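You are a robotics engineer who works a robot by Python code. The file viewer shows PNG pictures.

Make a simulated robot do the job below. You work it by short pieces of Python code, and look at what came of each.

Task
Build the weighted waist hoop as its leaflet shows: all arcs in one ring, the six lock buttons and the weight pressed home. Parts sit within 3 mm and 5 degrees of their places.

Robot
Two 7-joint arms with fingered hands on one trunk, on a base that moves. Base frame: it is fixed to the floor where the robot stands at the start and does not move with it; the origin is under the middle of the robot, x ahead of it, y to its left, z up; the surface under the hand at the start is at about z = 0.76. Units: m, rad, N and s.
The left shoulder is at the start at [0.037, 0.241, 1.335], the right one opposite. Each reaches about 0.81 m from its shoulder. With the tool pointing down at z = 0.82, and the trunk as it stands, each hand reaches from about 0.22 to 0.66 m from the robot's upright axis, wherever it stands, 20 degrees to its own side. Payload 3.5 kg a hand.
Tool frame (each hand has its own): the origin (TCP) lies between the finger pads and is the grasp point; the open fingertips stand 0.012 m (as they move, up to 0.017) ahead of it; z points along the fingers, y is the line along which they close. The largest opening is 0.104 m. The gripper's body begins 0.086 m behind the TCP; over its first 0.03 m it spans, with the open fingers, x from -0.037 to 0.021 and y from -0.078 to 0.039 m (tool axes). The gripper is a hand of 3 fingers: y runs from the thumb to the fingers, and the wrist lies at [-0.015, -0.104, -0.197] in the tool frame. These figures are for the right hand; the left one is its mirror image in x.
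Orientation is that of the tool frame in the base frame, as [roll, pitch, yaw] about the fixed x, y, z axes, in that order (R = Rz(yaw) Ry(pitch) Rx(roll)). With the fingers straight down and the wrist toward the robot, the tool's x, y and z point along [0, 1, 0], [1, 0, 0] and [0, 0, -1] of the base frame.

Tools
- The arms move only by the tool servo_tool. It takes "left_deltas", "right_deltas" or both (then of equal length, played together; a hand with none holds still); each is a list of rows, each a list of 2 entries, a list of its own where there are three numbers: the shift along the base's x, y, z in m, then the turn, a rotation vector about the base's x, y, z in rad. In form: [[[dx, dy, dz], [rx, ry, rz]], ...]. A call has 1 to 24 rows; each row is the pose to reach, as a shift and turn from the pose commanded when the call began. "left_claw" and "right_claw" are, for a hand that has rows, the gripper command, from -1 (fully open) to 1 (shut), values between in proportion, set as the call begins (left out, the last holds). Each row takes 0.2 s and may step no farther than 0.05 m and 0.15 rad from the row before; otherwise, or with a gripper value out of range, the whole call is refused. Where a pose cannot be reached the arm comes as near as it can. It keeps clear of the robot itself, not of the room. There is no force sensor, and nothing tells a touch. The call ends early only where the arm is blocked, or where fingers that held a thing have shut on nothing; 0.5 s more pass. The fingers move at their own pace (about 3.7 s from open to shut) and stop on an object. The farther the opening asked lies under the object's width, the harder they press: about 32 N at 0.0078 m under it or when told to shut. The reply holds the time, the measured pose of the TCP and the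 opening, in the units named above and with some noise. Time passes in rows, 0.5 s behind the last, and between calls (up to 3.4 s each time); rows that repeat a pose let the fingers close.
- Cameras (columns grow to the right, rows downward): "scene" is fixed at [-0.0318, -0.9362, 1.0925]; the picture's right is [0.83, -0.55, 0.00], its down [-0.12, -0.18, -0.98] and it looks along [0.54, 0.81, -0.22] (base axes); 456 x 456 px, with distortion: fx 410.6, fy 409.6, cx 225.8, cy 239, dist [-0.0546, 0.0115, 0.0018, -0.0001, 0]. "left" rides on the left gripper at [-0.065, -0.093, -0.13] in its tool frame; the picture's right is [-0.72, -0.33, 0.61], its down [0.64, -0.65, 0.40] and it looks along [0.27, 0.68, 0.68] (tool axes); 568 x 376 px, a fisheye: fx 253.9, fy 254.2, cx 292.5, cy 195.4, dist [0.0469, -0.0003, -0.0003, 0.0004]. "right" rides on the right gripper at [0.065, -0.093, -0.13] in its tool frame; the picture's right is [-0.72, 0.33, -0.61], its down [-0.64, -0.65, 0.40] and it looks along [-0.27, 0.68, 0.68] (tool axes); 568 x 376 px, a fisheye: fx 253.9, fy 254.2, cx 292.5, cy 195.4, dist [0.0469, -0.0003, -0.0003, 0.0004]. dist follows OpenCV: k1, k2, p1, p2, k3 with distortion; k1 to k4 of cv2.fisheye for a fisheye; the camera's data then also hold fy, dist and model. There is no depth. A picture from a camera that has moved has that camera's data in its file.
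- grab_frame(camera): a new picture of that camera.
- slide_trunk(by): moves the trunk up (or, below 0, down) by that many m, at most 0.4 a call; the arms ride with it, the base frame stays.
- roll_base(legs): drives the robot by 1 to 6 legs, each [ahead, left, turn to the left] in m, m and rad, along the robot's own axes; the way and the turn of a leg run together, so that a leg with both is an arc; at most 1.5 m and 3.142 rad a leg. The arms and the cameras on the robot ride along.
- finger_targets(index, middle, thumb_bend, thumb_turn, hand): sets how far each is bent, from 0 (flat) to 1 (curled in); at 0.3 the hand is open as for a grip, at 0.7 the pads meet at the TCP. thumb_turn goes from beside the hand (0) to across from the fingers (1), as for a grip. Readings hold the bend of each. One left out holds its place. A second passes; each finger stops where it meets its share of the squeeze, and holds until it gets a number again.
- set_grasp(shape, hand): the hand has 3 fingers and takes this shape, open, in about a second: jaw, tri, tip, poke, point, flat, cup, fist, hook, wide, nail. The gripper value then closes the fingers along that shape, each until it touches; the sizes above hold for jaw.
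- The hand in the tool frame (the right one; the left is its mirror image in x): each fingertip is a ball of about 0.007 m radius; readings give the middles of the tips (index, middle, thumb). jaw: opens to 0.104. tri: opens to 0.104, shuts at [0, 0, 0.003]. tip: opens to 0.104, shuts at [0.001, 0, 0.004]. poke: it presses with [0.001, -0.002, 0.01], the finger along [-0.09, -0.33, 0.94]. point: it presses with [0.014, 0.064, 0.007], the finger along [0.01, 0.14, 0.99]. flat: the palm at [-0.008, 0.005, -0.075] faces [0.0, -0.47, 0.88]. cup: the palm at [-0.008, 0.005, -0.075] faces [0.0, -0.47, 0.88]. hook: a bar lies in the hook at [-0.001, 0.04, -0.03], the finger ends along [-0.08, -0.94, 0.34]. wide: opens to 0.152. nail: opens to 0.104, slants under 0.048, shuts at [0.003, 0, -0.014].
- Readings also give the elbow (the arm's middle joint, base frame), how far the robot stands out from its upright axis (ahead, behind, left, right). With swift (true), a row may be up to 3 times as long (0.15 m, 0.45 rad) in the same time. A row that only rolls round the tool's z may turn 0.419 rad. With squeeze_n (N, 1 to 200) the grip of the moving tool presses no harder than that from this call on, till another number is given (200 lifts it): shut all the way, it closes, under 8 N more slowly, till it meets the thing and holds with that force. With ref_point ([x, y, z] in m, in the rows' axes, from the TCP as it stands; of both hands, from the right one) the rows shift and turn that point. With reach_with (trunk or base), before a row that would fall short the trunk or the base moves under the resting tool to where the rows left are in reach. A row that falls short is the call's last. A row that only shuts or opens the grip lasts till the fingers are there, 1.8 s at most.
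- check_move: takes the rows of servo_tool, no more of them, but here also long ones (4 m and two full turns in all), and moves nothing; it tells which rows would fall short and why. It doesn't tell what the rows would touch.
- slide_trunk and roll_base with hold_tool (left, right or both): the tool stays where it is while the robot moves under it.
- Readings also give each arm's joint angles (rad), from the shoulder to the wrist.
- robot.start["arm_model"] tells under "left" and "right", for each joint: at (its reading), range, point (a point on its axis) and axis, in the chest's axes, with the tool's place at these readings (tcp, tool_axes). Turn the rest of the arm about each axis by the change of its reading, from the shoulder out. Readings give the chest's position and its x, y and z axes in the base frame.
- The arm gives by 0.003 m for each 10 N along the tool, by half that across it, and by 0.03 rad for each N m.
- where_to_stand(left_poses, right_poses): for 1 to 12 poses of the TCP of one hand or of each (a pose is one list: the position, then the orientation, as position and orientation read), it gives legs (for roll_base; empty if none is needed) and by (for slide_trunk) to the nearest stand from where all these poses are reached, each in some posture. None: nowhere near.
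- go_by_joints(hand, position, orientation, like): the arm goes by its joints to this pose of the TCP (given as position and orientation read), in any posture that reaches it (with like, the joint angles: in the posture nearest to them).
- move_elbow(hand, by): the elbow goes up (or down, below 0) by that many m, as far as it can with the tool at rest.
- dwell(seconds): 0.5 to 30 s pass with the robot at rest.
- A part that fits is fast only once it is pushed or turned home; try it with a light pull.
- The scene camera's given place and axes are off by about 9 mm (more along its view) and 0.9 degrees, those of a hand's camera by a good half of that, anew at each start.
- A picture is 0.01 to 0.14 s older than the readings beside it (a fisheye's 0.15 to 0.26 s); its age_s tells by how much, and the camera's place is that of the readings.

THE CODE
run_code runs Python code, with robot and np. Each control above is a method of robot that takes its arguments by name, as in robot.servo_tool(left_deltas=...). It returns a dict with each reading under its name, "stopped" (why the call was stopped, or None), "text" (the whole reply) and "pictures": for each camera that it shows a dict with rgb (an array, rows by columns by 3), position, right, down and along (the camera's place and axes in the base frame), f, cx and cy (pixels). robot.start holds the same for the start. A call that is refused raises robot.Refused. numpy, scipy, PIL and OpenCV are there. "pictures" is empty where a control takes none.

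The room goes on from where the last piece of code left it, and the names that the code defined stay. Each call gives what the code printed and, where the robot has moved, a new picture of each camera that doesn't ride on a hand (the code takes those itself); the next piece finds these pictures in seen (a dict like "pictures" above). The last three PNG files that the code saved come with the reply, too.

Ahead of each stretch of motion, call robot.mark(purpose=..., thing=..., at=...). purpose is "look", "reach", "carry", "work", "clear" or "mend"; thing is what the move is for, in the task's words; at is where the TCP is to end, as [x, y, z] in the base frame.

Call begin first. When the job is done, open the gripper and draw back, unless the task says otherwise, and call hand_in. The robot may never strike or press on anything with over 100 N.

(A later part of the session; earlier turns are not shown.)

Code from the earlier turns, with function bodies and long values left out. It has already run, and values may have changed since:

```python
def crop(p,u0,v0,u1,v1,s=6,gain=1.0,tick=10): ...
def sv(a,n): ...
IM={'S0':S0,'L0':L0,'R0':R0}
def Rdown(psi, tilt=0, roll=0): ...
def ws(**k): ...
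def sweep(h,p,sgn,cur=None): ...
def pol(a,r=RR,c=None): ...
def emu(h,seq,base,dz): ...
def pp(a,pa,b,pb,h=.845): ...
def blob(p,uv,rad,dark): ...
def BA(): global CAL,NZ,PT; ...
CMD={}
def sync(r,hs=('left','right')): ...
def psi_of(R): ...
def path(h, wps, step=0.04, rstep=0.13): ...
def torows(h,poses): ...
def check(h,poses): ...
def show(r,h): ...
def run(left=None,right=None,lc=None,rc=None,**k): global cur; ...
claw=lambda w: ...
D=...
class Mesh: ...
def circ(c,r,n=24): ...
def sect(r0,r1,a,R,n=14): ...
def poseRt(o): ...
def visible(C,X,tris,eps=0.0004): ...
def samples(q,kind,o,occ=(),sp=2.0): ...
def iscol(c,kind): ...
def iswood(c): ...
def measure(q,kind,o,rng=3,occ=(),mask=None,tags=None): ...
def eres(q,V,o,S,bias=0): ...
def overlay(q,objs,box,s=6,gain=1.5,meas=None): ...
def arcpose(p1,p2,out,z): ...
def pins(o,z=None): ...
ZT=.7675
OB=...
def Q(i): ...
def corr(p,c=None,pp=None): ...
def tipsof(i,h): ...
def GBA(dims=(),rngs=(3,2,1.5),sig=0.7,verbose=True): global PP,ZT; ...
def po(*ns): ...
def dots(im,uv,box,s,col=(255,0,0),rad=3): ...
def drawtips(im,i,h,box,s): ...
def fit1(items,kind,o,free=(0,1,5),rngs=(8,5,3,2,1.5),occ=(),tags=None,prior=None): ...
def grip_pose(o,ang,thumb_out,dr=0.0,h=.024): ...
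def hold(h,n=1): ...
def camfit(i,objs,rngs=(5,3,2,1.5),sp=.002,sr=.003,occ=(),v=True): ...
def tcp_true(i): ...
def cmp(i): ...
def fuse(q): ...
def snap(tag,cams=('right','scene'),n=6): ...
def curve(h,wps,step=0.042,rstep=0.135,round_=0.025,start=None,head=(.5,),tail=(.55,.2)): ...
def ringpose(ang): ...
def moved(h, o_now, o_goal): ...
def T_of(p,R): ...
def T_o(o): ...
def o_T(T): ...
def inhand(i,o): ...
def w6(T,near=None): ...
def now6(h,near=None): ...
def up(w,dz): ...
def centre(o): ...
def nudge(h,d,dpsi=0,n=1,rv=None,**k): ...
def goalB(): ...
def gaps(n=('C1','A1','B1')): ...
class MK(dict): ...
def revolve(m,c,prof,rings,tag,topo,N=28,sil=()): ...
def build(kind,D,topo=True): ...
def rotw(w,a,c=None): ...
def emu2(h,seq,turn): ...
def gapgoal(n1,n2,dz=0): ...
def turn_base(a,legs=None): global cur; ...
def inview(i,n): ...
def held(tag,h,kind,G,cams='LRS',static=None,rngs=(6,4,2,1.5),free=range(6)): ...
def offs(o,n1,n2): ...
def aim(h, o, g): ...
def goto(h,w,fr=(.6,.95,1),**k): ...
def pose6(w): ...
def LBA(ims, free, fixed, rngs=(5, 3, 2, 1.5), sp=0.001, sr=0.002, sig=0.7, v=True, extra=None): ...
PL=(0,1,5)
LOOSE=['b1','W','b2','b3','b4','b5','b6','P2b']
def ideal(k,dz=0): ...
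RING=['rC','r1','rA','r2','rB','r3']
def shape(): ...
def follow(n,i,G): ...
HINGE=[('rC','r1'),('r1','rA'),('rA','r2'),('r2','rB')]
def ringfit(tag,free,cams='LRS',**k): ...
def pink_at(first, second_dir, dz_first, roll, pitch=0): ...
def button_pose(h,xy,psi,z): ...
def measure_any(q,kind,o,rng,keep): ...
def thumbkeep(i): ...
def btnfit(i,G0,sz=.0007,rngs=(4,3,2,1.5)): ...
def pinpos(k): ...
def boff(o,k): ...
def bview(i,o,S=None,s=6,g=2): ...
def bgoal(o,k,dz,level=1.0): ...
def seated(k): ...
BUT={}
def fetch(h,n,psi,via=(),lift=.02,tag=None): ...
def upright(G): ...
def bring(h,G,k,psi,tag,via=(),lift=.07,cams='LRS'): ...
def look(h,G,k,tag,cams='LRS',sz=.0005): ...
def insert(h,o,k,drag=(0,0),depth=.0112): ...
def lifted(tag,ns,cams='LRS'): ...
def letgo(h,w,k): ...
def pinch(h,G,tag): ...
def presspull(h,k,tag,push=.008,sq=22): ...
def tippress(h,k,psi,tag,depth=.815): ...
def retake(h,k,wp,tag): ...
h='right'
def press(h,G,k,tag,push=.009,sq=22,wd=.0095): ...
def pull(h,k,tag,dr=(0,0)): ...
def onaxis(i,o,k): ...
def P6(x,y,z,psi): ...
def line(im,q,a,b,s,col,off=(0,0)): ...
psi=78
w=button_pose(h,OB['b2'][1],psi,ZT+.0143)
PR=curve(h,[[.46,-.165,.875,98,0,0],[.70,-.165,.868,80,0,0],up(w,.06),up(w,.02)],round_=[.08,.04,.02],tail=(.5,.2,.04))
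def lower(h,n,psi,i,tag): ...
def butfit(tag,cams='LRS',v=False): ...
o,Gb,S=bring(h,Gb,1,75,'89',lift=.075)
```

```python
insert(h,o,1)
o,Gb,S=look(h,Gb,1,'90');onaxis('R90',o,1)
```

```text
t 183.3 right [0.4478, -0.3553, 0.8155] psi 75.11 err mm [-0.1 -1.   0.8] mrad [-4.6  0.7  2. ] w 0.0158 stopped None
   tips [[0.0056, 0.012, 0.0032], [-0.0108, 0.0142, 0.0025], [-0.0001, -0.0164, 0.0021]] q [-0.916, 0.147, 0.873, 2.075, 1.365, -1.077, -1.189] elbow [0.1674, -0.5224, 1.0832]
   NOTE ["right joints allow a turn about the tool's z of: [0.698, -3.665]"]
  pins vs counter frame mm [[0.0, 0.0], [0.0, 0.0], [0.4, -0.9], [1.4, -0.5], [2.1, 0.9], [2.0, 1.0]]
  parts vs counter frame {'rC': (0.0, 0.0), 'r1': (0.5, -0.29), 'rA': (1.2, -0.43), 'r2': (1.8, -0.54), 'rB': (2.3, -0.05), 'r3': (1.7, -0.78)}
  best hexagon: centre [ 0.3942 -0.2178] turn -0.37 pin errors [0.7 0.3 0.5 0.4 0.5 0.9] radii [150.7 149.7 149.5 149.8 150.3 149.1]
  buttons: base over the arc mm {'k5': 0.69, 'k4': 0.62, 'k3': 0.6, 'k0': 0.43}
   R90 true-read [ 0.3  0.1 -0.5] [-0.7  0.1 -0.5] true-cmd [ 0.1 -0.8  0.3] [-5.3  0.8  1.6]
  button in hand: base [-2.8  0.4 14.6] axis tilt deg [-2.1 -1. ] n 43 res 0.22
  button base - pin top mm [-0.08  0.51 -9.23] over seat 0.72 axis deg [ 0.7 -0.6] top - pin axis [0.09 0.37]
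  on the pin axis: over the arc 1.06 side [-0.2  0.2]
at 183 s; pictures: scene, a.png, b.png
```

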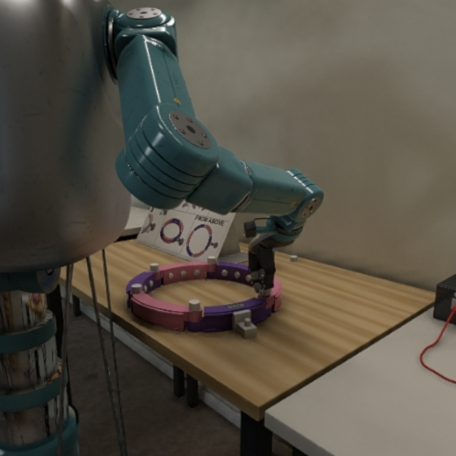

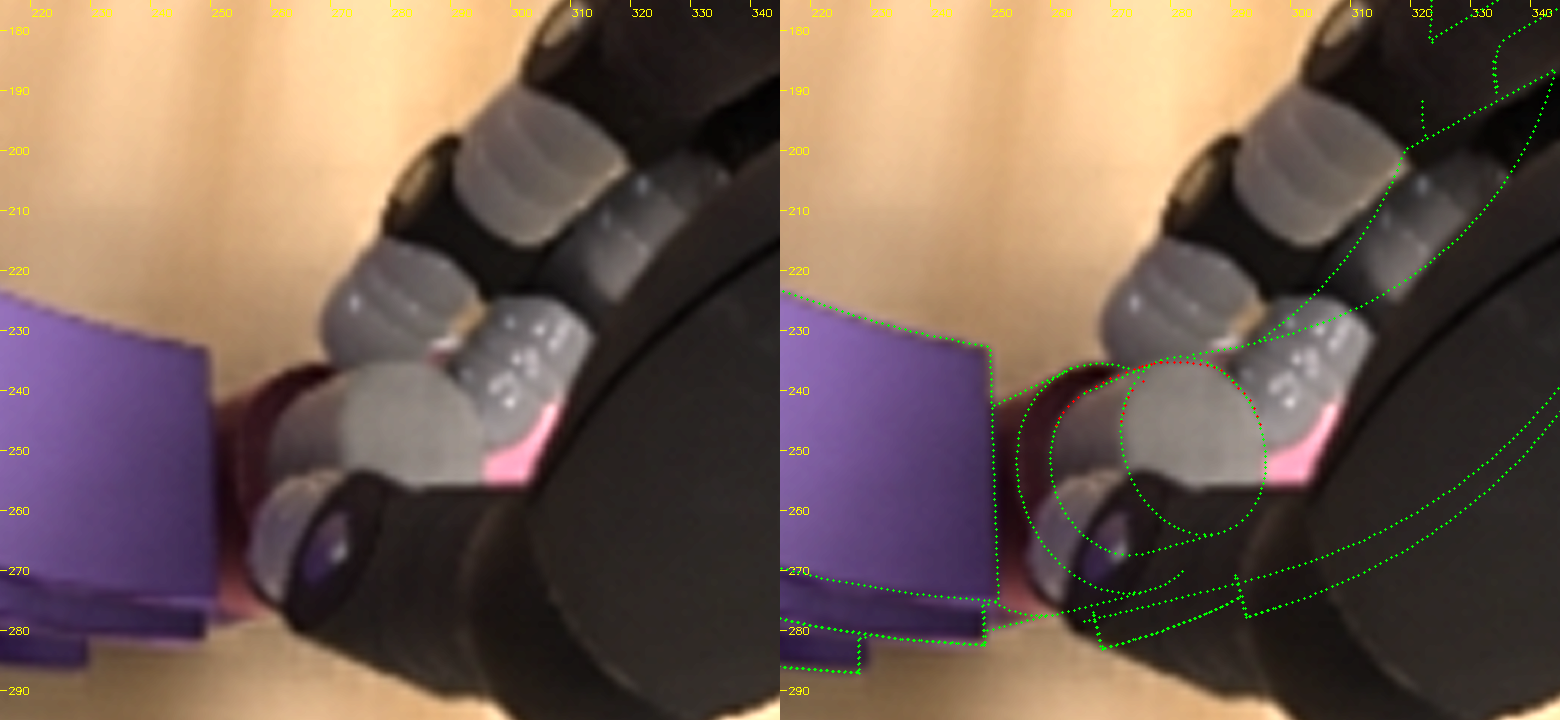

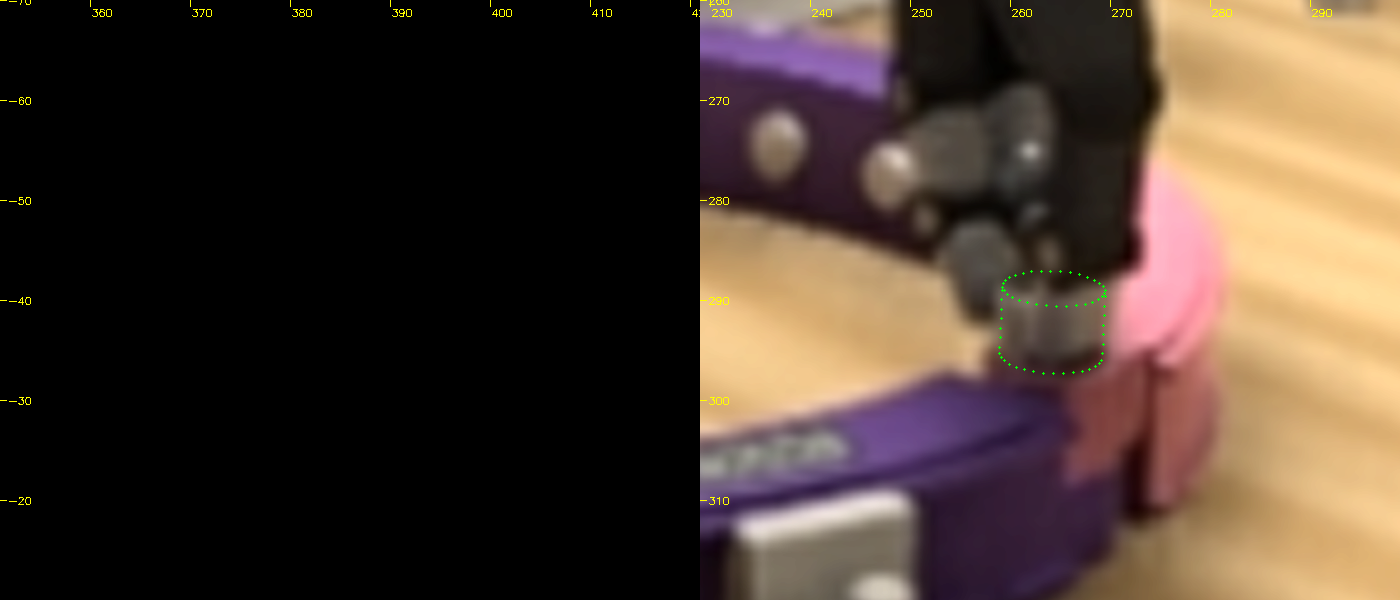

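```python
o,Gb,S=press(h,Gb,1,'91');onaxis('R91',o,1)
wseat=pull(h,1,'92',dr=(0,-.7))
o,Gb,S=btnfit('R92',Gb,sz=.0015);onaxis('R92',o,1)
sv(np.hstack([crop(IM[i],235,270,295,325,10,2) for i in('S91','S92')]),'b.png')
```

```text
t 184.7 right [0.4481, -0.3535, 0.8113] psi 75.16 err mm [0.2 0.8 5.6] mrad [-7.9 -7.7  3. ] w 0.0143 stopped None
   tips [[0.0059, 0.0098, 0.0037], [-0.0127, 0.0127, 0.0039], [-0.0001, -0.016, 0.003]] q [-0.909, 0.143, 0.862, 2.066, 1.36, -1.068, -1.199] elbow [0.1723, -0.5196, 1.0779]
   NOTE ["right joints allow a turn about the tool's z of: [0.524, -3.665]"]
  pins vs counter frame mm [[0.0, 0.0], [0.0, 0.0], [1.0, -1.4], [2.0, -1.0], [2.8, 0.7], [2.4, 1.1]]
  parts vs counter frame {'rC': (0.0, 0.0), 'r1': (1.0, -0.57), 'rA': (2.1, -0.4), 'r2': (2.6, -0.66), 'rB': (2.8, -0.23), 'r3': (1.9, -0.92)}
  best hexagon: centre [ 0.3943 -0.2177] turn -0.50 pin errors [0.8 0.6 0.2 0.4 0.4 0.8] radii [150.8 149.4 149.8 149.7 150.2 149.2]
  buttons: base over the arc mm {'k5': 0.69, 'k4': 0.65, 'k3': 0.64, 'k0': 0.49}
   R91 true-read [-0.4 -0.1  0.2] [2.9 2.3 0.4] true-cmd [-0.3  0.7  5.8] [-5.  -5.4  3.4]
  button in hand: base [-4.3  0.5 13.4] axis tilt deg [-1.8 -1.6] n 41 res 0.20
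  button base - pin top mm [  0.9    1.36 -11.43] over seat -1.48 axis deg [-0.1 -1.1] top - pin axis [0.87 1.09]
  on the pin axis: over the arc 0.19 side [-0.2  0.3]
t 185.8 right [0.4481, -0.3559, 0.8131] psi 75.05 err mm [ 0.2 -0.9 -2.4] mrad [-7.5  1.5  1. ] w 0.0134 stopped None
   tips [[0.0061, 0.0116, 0.003], [-0.0111, 0.0139, 0.0037], [-0.0001, -0.016, 0.003]] q [-0.918, 0.147, 0.871, 2.072, 1.368, -1.075, -1.194] elbow [0.1693, -0.5225, 1.0795]
   NOTE ["right joints allow a turn about the tool's z of: [0.698, -3.665]"]
  ends over the table mm {'rC': [0.3, 0.7], 'r1': [0.3, 2.0]}
  pins vs counter frame mm [[0.0, 0.0], [0.0, 0.0], [-1.4, 0.7], [-1.6, 0.6], [-1.3, 0.3], [0.0, -0.7]]
  parts vs counter frame {'rC': (0.0, 0.0), 'r1': (0.9, 0.46), 'rA': (1.6, 0.09), 'r2': (1.7, 0.12), 'rB': (0.8, 0.62), 'r3': (0.6, -0.03)}
  best hexagon: centre [ 0.3942 -0.2181] turn 0.25 pin errors [0.3 0.4 0.8 0.4 0.4 0.8] radii [149.7 150.4 149.3 149.8 150.4 149.2]
  button in hand: base [-3.1  0.  13.7] axis tilt deg [-3.6 -2.5] n 42 res 0.14
  on the pin axis: over the arc 0.39 side [-0.  0.]
at 186 s; pictures: scene, a.png, b.png
```

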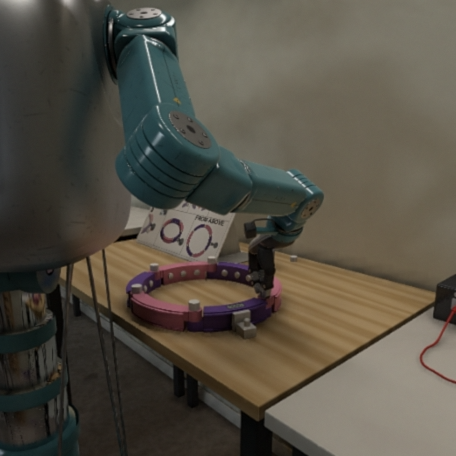

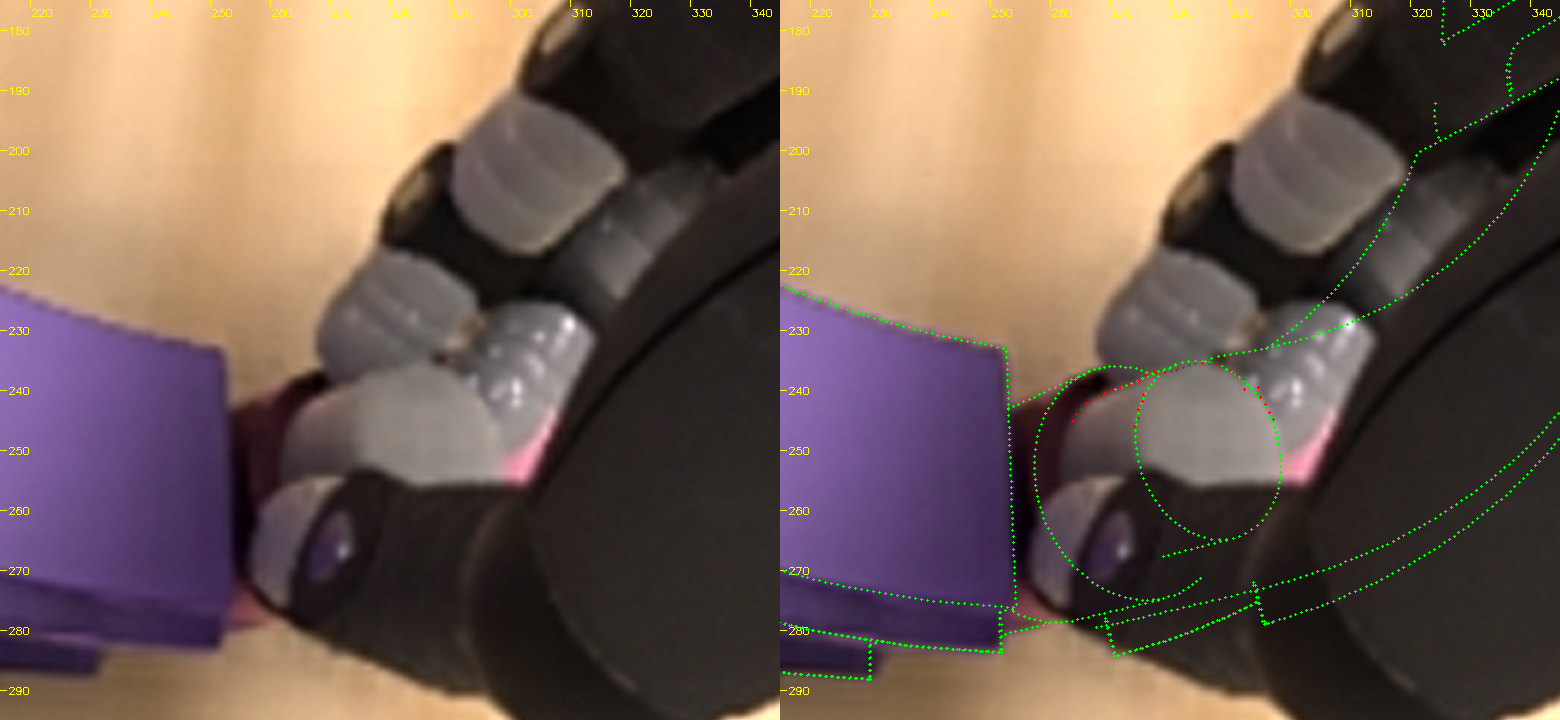

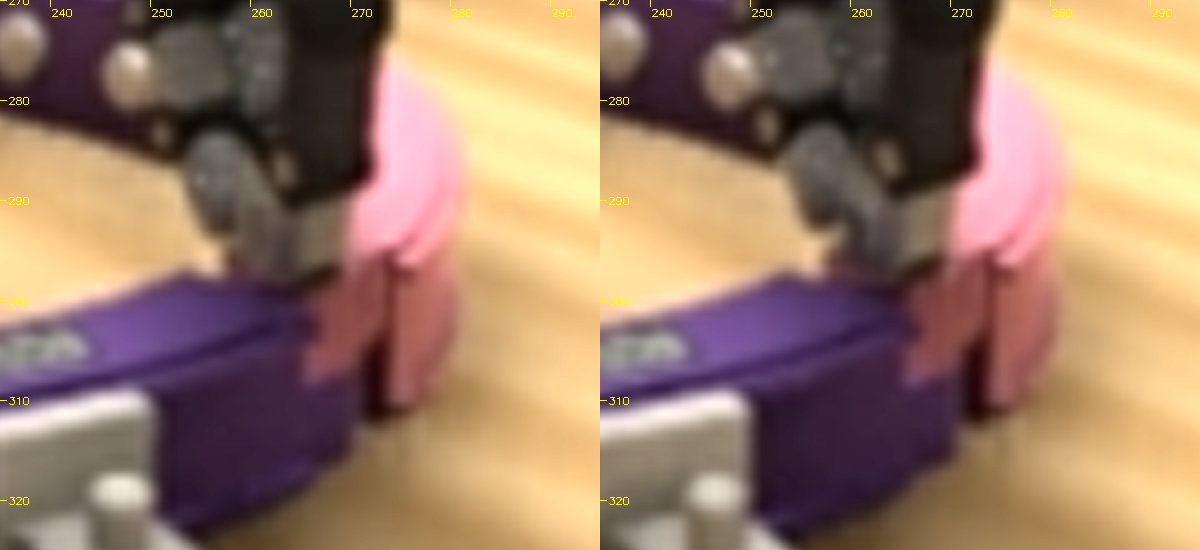

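```python
nudge(h,[0,.4,2.2],n=2)
snap('93',('left','right','scene'));lifted('93',[RING[0],RING[1]])
o,Gb,S=btnfit('R93',Gb,sz=.0015);onaxis('R93',o,1)
sv(np.hstack([crop(IM[i],235,270,295,325,10,2) for i in('S91','S93')]),'b.png')
```

```text
t 186.8 right [0.4484, -0.3549, 0.8169] psi 75.05 err mm [ 0.5 -0.3 -0.8] mrad [-7.5  1.5  1. ] w 0.014 stopped None
   tips [[0.0061, 0.0116, 0.003], [-0.0111, 0.0139, 0.0037], [0.001, -0.0143, 0.0027]] q [-0.922, 0.147, 0.873, 2.082, 1.368, -1.077, -1.185] elbow [0.1686, -0.5231, 1.0825]
   NOTE ["right joints allow a turn about the tool's z of: [0.698, -3.665]"]
  ends over the table mm {'rC': [0.5, 3.0], 'r1': [3.2, 3.6]}
  pins vs counter frame mm [[0.0, 0.0], [0.0, 0.0], [-1.1, 0.3], [-1.5, 0.1], [-1.1, 0.1], [-0.3, -0.6]]
  parts vs counter frame {'rC': (0.0, 0.0), 'r1': (0.8, 0.15), 'rA': (1.4, 0.19), 'r2': (1.5, 0.04), 'rB': (0.9, 0.4), 'r3': (0.4, -0.12)}
  best hexagon: centre [ 0.3944 -0.2179] turn 0.20 pin errors [0.4 0.3 0.5 0.5 0.3 0.4] radii [149.6 150.2 149.6 149.6 150.2 149.6]
  button in hand: base [-2.5  0.1 13.6] axis tilt deg [-3.6 -3.5] n 42 res 0.13
  on the pin axis: over the arc 2.14 side [-0.4  0.5]
at 187 s; pictures: scene, b.png
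```

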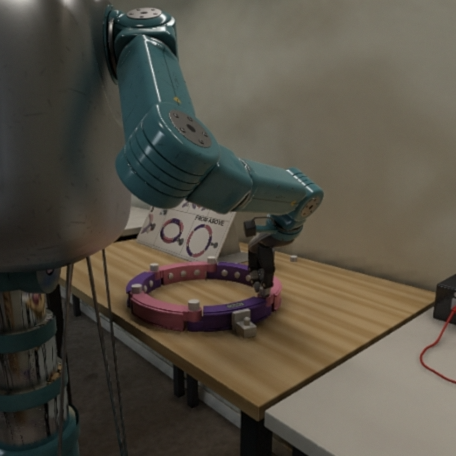

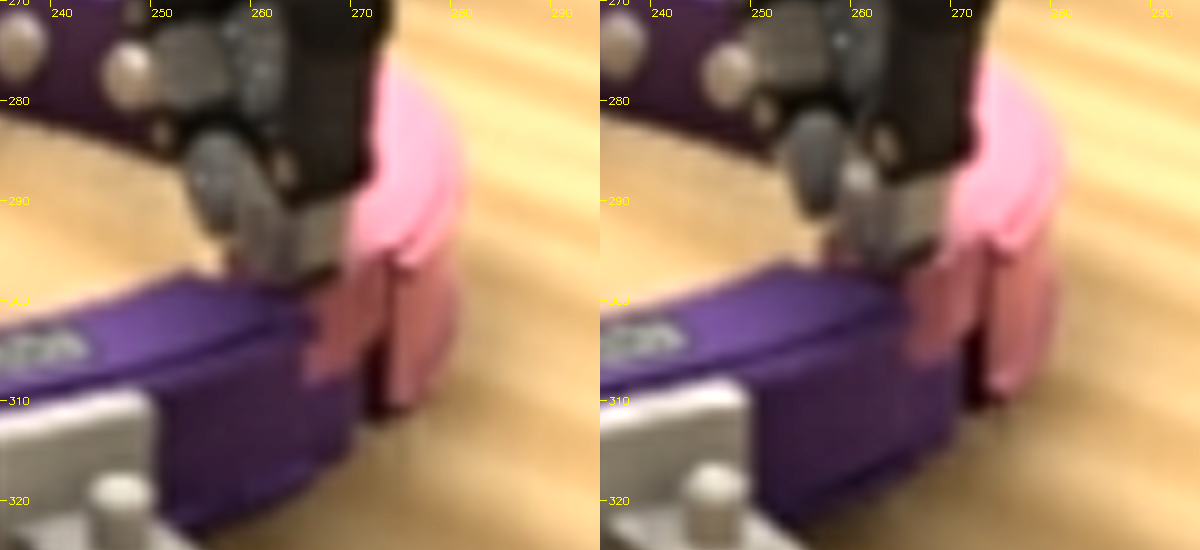

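```python
wseat=now6(h);wseat[2]=.8132
letgo(h,wseat,1)
snap('94',('left','right','scene'));lifted('94',[RING[1]]);butfit('94')
psi=66
w=button_pose(h,OB['b3'][1],psi,ZT+.0143);w[:2]+=[.0009,0]
w0=now6(h,psi)
PR=curve(h,[up(w0,.045),[.72,-.15,.85,68,0,0],up(w,.045),up(w,.02)],round_=[.02,.04,.02],tail=(.5,.2,.04))
print(len(PR),np.round([np.r_[p,psi_of(R)] for p,R in PR],3),check(h,PR+[pose6(w)]))
```

```text
t 187.3 right [0.4471, -0.354, 0.8144] psi 75.05 err mm [-0.8  0.6  1.5] mrad [-8.  -0.5  1. ] w 0.0135 stopped None
   tips [[0.0061, 0.0116, 0.003], [-0.0111, 0.0139, 0.0037], [0.0002, -0.0155, 0.0035]] q [-0.918, 0.143, 0.867, 2.075, 1.365, -1.072, -1.192] elbow [0.169, -0.5217, 1.0795]
   NOTE ["right joints allow a turn about the tool's z of: [0.698, -3.665]"]
t 188.5 right [0.4477, -0.3541, 0.814] psi 75.11 err mm [-0.2  0.5  1.1] mrad [-6.3  2.2  2. ] w 0.0271 stopped None
   tips [[0.0067, 0.02, 0.004], [-0.0106, 0.0209, 0.0042], [0.0, -0.0227, 0.0031]] q [-0.916, 0.143, 0.866, 2.073, 1.363, -1.072, -1.192] elbow [0.169, -0.5217, 1.0795]
   NOTE ["right joints allow a turn about the tool's z of: [0.698, -3.665]"]
  ends over the table mm {'r1': [0.3, 1.4]}
  pins vs counter frame mm [[-0.0, 0.0], [-0.0, 0.0], [1.0, -1.0], [0.7, -1.1], [1.4, -0.2], [1.7, -0.4]]
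  parts vs counter frame {'rC': (0.0, 0.0), 'r1': (0.4, -0.63), 'rA': (1.3, 0.12), 'r2': (1.3, -0.34), 'rB': (1.6, 0.16), 'r3': (1.1, -0.64)}
  best hexagon: centre [ 0.394  -0.2175] turn -0.20 pin errors [0.4 0.7 0.2 0.6 0.2 1. ] radii [150.1 149.3 150.2 149.4 150.  149.1]
  pins vs counter frame mm [[0.0, 0.0], [0.0, 0.0], [0.8, -0.7], [0.7, -0.7], [1.5, -0.2], [1.8, -0.4]]
  parts vs counter frame {'rC': (0.0, 0.0), 'r1': (0.3, -0.52), 'rA': (1.0, 0.06), 'r2': (1.2, -0.25), 'rB': (1.6, 0.16), 'r3': (1.1, -0.65)}
  best hexagon: centre [ 0.3939 -0.2174] turn -0.17 pin errors [0.4 0.6 0.1 0.5 0.3 1.1] radii [150.2 149.4 150.1 149.6 149.9 149. ]
  buttons: base over the arc mm {'k5': 0.61, 'k4': 0.7, 'k3': 0.53, 'k0': 0.52, 'k1': 0.08}
15 [[ 0.448 -0.355  0.832 74.996]
 [ 0.464 -0.342  0.857 74.57 ]
 [ 0.495 -0.319  0.857 73.776]
 [ 0.526 -0.296  0.856 72.982]
 [ 0.557 -0.272  0.855 72.188]
 [ 0.588 -0.249  0.854 71.394]
 [ 0.619 -0.226  0.853 70.6  ]
 [ 0.65  -0.203  0.852 69.806]
 [ 0.681 -0.18   0.851 69.012]
 [ 0.711 -0.156  0.848 68.178]
 [ 0.738 -0.13   0.838 67.222]
 [ 0.761 -0.104  0.821 66.229]
 [ 0.766 -0.098  0.804 66.003]
 [ 0.766 -0.098  0.796 66.   ]
 [ 0.766 -0.098  0.794 66.   ]] every row is in reach
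at 189 s; pictures: scene
```

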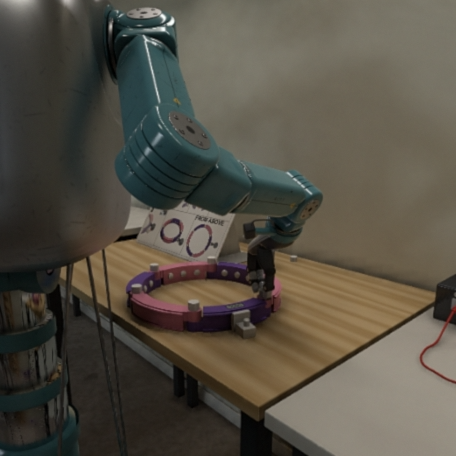

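```python
robot.mark(purpose='reach',thing='lock button',at=list(map(float,w[:3])))
run(right=PR,rc=claw(.034))
snap('95',('right','scene'))
LBA(['R95','S95','R78'],{'b3':(0,1)},['W']+RING+list(BUT),rngs=(6,4,2,1.5));cmp('R95')
sv(overlay(Q('R95'),[OB[n] for n in LOOSE],(0,0,568,376),2,1.5),'a.png')
```

```text
t 191.8 right [0.7659, -0.0992, 0.7931] psi 66.07 err mm [ 0.1 -0.9 -1.4] mrad [-6.1  4.9  1.3] w 0.0337 stopped None
   tips [[0.0068, 0.0241, 0.0043], [-0.0105, 0.0242, 0.0038], [-0.0004, -0.0253, 0.002]] q [0.548, 0.705, 0.08, 0.752, 1.091, -0.963, -0.929] elbow [0.4832, -0.294, 1.0638]
   NOTE ["right joints allow a turn about the tool's z of: [2.094, -0.175]"]
   R95 {'b3': (22, 0.09), 'W': (311, 0.14)}
   S95 {'b3': (48, 0.08)}
   R78 {'b3': (51, 0.05), 'W': (123, 0.11), 'rC': (355, 0.17), 'r1': (145, 0.27), 'rA': (100, 0.1), 'r2': (62, 0.11), 'r3': (45, 0.11), 'k3': (31, 0.13), 'k1': (18, 1.13)}
b3 [ 0.7676 -0.0988  0.7602] [0.   0.   2.74]
   R95 true-read [-1.  -0.6  1.3] [ 1.2 -1.6  1. ] true-cmd [-0.9 -1.5 -0.1] [-5.   3.3  2.3]
at 192 s; pictures: scene, a.png
```

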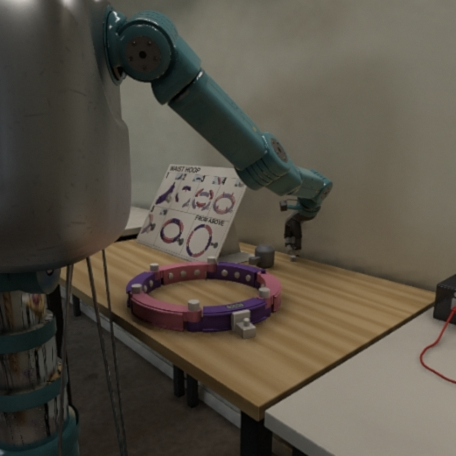

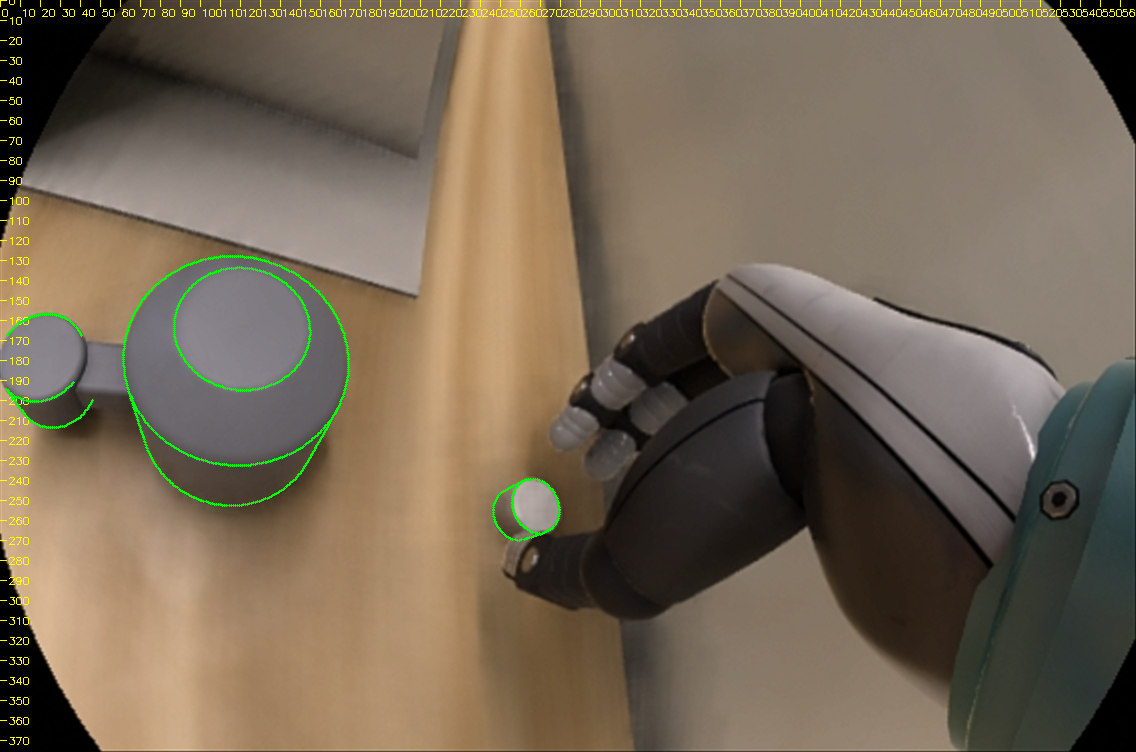

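```python
o,Gb,S=lower(h,'b3',psi,'R95','96')
assert np.linalg.norm(Gb[:2,3]-[-.0015,.0008])<.004 and .013<Gb[2,3]<.0156
LOOSE.remove('b3')
o,Gb,S=pinch(h,Gb,'97')
sv(bview('R97',o,S),'a.png')
sv(np.hstack([crop(IM[i],235,262,295,322,10,1.8) for i in('S85','S96')]),'b.png')
```

```text
t 192.9 right [0.7663, -0.0966, 0.7724] psi 66.07 err mm [-0.5  0.8 -2.1] mrad [-6.1  4.9  1.3] w 0.0337 stopped None
   tips [[0.0068, 0.0241, 0.0043], [-0.0105, 0.0242, 0.0038], [-0.0004, -0.0253, 0.002]] q [0.611, 0.675, 0.077, 0.609, 1.105, -0.918, -1.033] elbow [0.4897, -0.2786, 1.066]
   NOTE ["right joints allow a turn about the tool's z of: [1.92, 0.0]"]
   R96 true-read [-0.8 -1.   2.1] [0.9 0.4 0.3] true-cmd [-1.3 -0.2 -0. ] [-5.2  5.3  1.6]
  button in hand: base [-2.1  0.8 14.4] axis tilt deg [-0.4 -0.6] n 45 res 0.13
t 194.3 right [0.7664, -0.0966, 0.7726] psi 66.07 err mm [-0.4  0.8 -1.9] mrad [-6.1  4.9  1.3] w 0.0193 stopped None
   tips [[0.0063, 0.014, 0.0037], [-0.0105, 0.0156, 0.003], [0.0011, -0.0128, 0.0015]] q [0.611, 0.675, 0.077, 0.611, 1.105, -0.916, -1.033] elbow [0.4897, -0.2786, 1.066]
   NOTE ["right joints allow a turn about the tool's z of: [1.92, 0.0]"]
  button in hand: base [-4.   3.5 14.2] axis tilt deg [-1.6 -0.1] n 45 res 0.24
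at 194 s; pictures: scene, a.png, b.png
```

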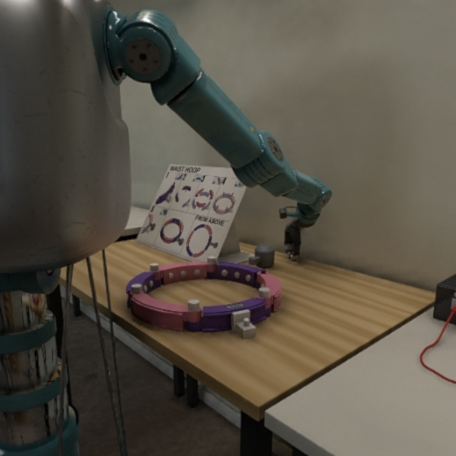

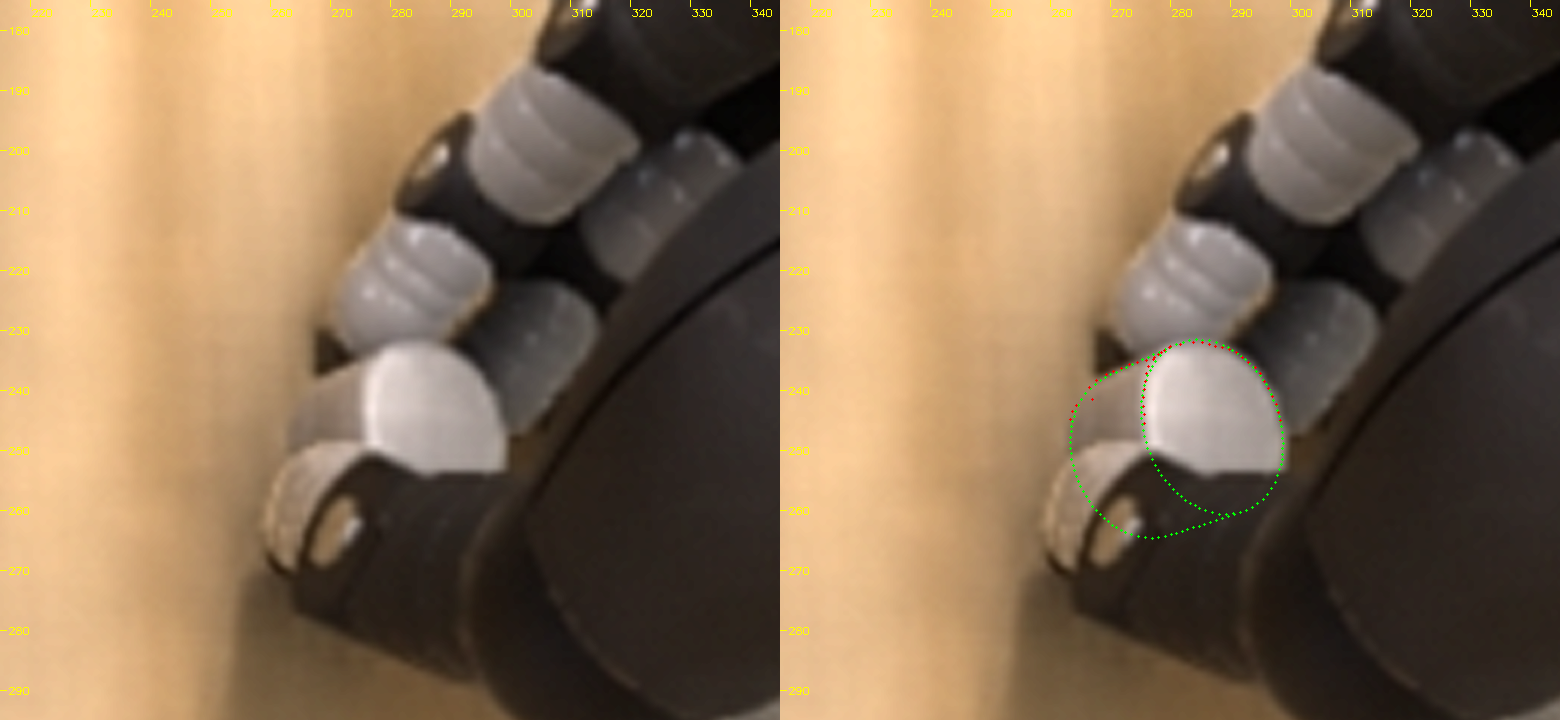

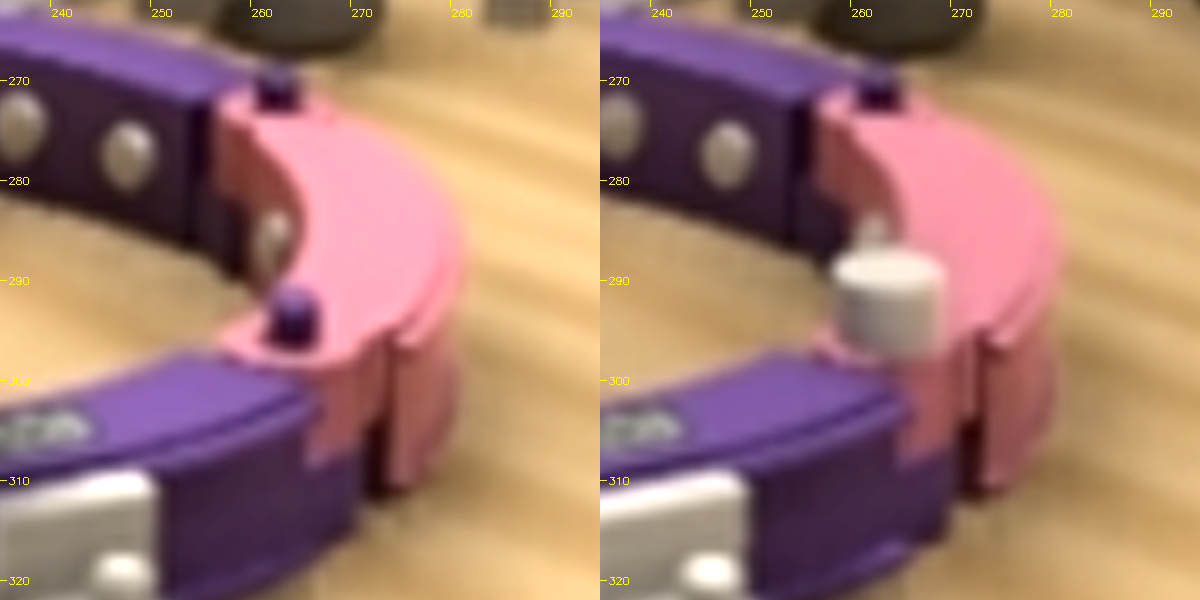

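```python
snap('97b',('right',));r=IM['R97b']['read'];print(r['right_width'],r['right_fingertips'])
o,Gb,S=btnfit('R97b',Gb,sz=.0004)
Gb[1,3]-=.001
o,Gb,S=bring(h,Gb,2,82,'98',lift=.075)
```

```text
0.0193 [[0.0063, 0.014, 0.0037], [-0.0105, 0.0156, 0.003], [0.0011, -0.0128, 0.0015]]
  button in hand: base [-3.9  3.5 14.2] axis tilt deg [-2.2 -0.3] n 42 res 0.21
t 197.2 right [0.5379, -0.24, 0.8286] psi 82.06 err mm [-0.5 -0.4  0.2] mrad [-6.1 -3.2  1. ] w 0.0149 stopped None
   tips [[0.0054, 0.0137, 0.0041], [-0.0109, 0.014, 0.0045], [0.0006, -0.0138, 0.0024]] q [-0.621, 0.55, 0.646, 1.96, 1.258, -1.098, -0.862] elbow [0.3125, -0.5042, 1.0504]
   NOTE ["right joints allow a turn about the tool's z of: [1.222, -3.142]"]
  pins vs counter frame mm [[0.0, 0.0], [0.0, 0.0], [1.4, -0.3], [1.5, -0.3], [2.5, 0.1], [2.2, 0.3]]
  parts vs counter frame {'rC': (0.0, 0.0), 'r1': (0.6, -0.53), 'rA': (1.5, -0.05), 'r2': (1.9, -0.26), 'rB': (2.4, -0.13), 'r3': (1.3, -0.83)}
  best hexagon: centre [ 0.3938 -0.2173] turn -0.28 pin errors [0.8 0.7 0.5 0.4 0.6 1. ] radii [150.7 149.5 150.1 149.9 149.6 149.1]
  buttons: base over the arc mm {'k5': 0.57, 'k4': 0.57, 'k3': 0.56, 'k0': 0.74, 'k1': 0.83}
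   R98 true-read [-0.1  0.1 -0.7] [-1.1  1.2 -0.6] true-cmd [-0.6 -0.3 -0.5] [-7.1 -1.9  0.4]
  button in hand: base [-3.6  1.4 14.2] axis tilt deg [-2.1 -2.4] n 45 res 0.43
  button base - pin top mm [-1.17 -2.02  4.02] over seat 13.96 axis deg [ 1.7 -2.2] top - pin axis [-0.76 -2.56]
at 197 s; pictures: scene, a.png, b.png
```

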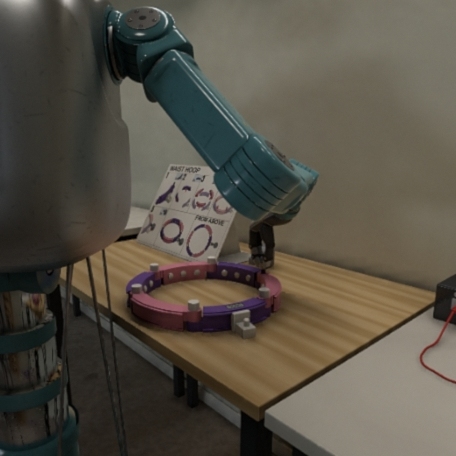

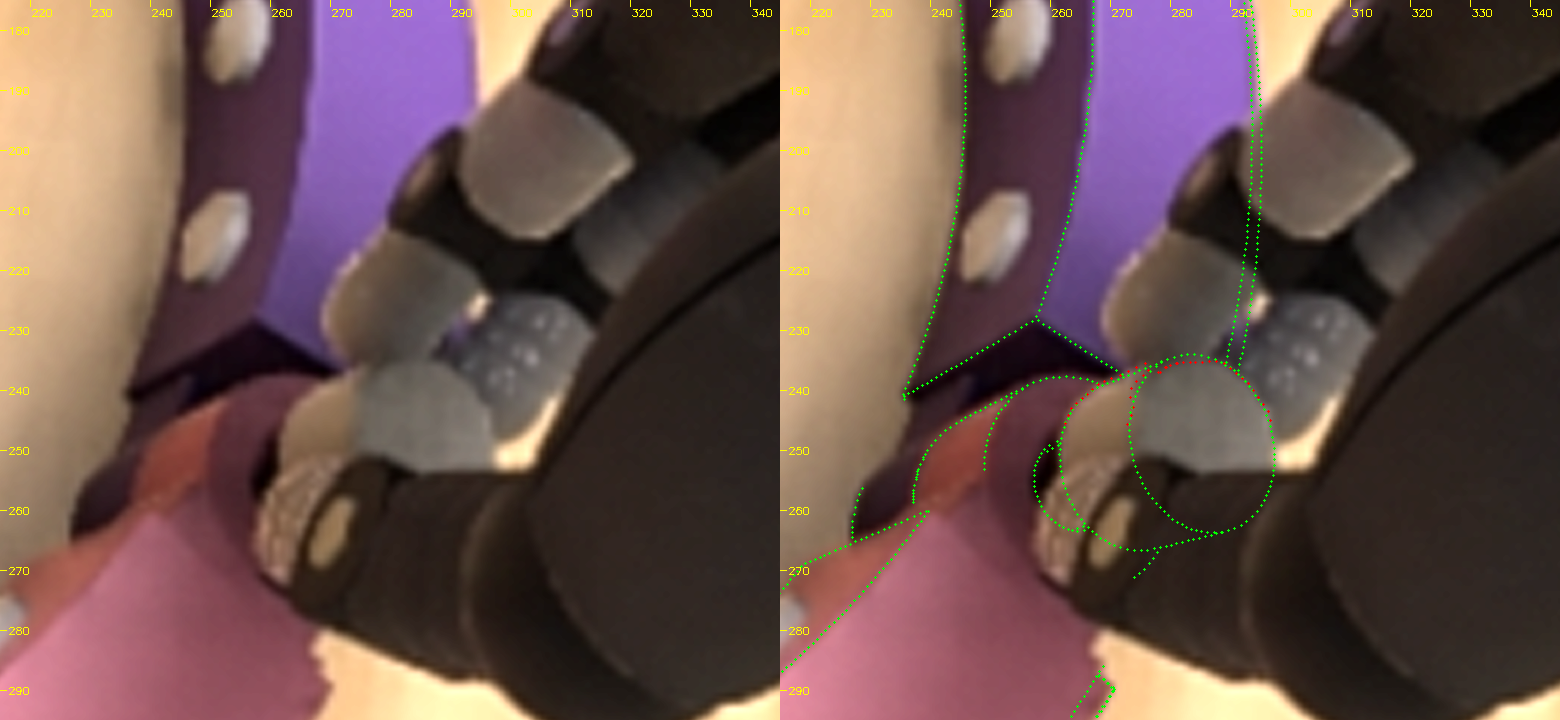

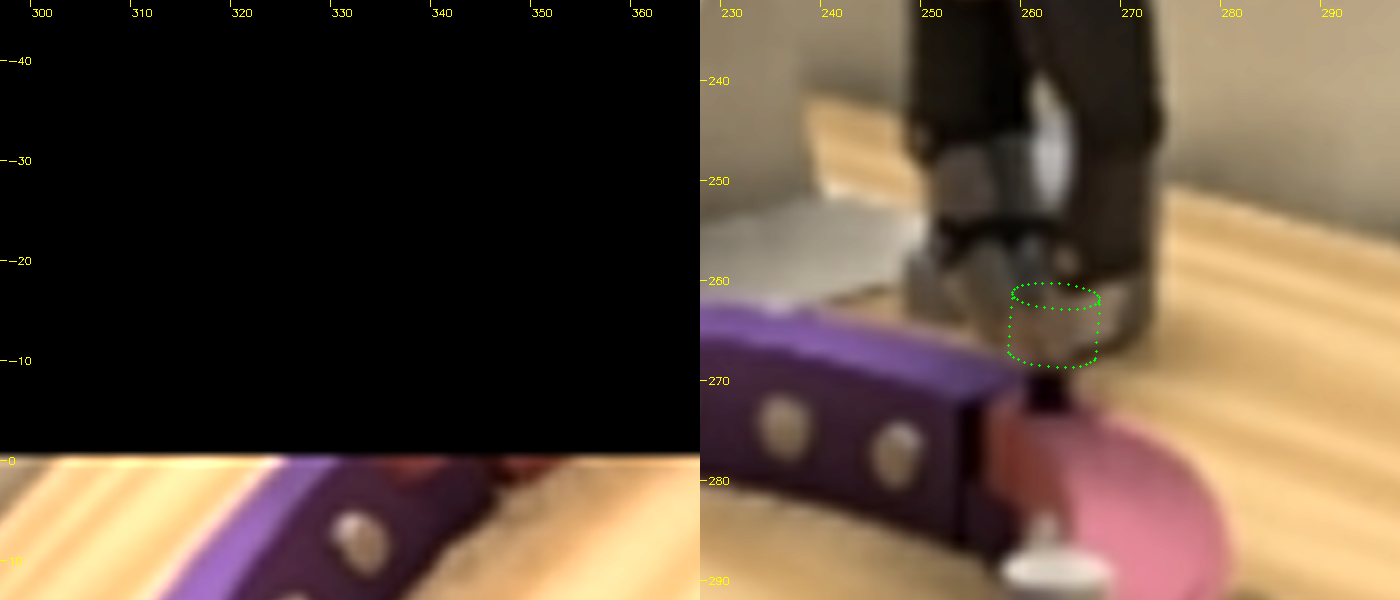

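```python
insert(h,o,2)
o,Gb,S=look(h,Gb,2,'99');onaxis('R99',o,2)
```

```text
t 199.2 right [0.5384, -0.237, 0.8132] psi 82.10 err mm [-0.9  0.2 -2. ] mrad [-3.2  1.6  1.8] w 0.0158 stopped None
   tips [[0.0062, 0.0135, 0.0032], [-0.0109, 0.014, 0.0045], [0.0009, -0.0147, 0.0018]] q [-0.6, 0.548, 0.604, 1.937, 1.215, -1.073, -0.86] elbow [0.3124, -0.5011, 1.0448]
   NOTE ["right joints allow a turn about the tool's z of: [1.047, -3.142]"]
  pins vs counter frame mm [[0.0, 0.0], [0.0, 0.0], [1.2, -0.3], [1.5, -0.2], [2.4, -0.2], [2.1, 0.1]]
  parts vs counter frame {'rC': (0.0, 0.0), 'r1': (0.5, -0.48), 'rA': (1.4, -0.11), 'r2': (1.8, -0.07), 'rB': (2.3, -0.17), 'r3': (1.2, -0.78)}
  best hexagon: centre [ 0.3939 -0.2172] turn -0.25 pin errors [0.7 0.7 0.4 0.4 0.7 0.9] radii [150.6 149.5 150.  150.1 149.5 149.2]
  buttons: base over the arc mm {'k5': 0.63, 'k4': 0.61, 'k3': 0.53, 'k0': 0.7, 'k1': 0.71}
   R99 true-read [-0.3  0.4  1.5] [ 0.1  2.  -1.2] true-cmd [-1.1  0.6 -0.5] [-3.   3.6  0.7]
  button in hand: base [-4.1  1.8 14.1] axis tilt deg [ 0.1 -0.8] n 38 res 0.18
  button base - pin top mm [ 0.01  1.15 -9.09] over seat 0.85 axis deg [-0.8  0.5] top - pin axis [-0.19  1.28]
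  on the pin axis: over the arc 1.81 side [-0.7  0.7]
at 199 s; pictures: scene, a.png, b.png
```

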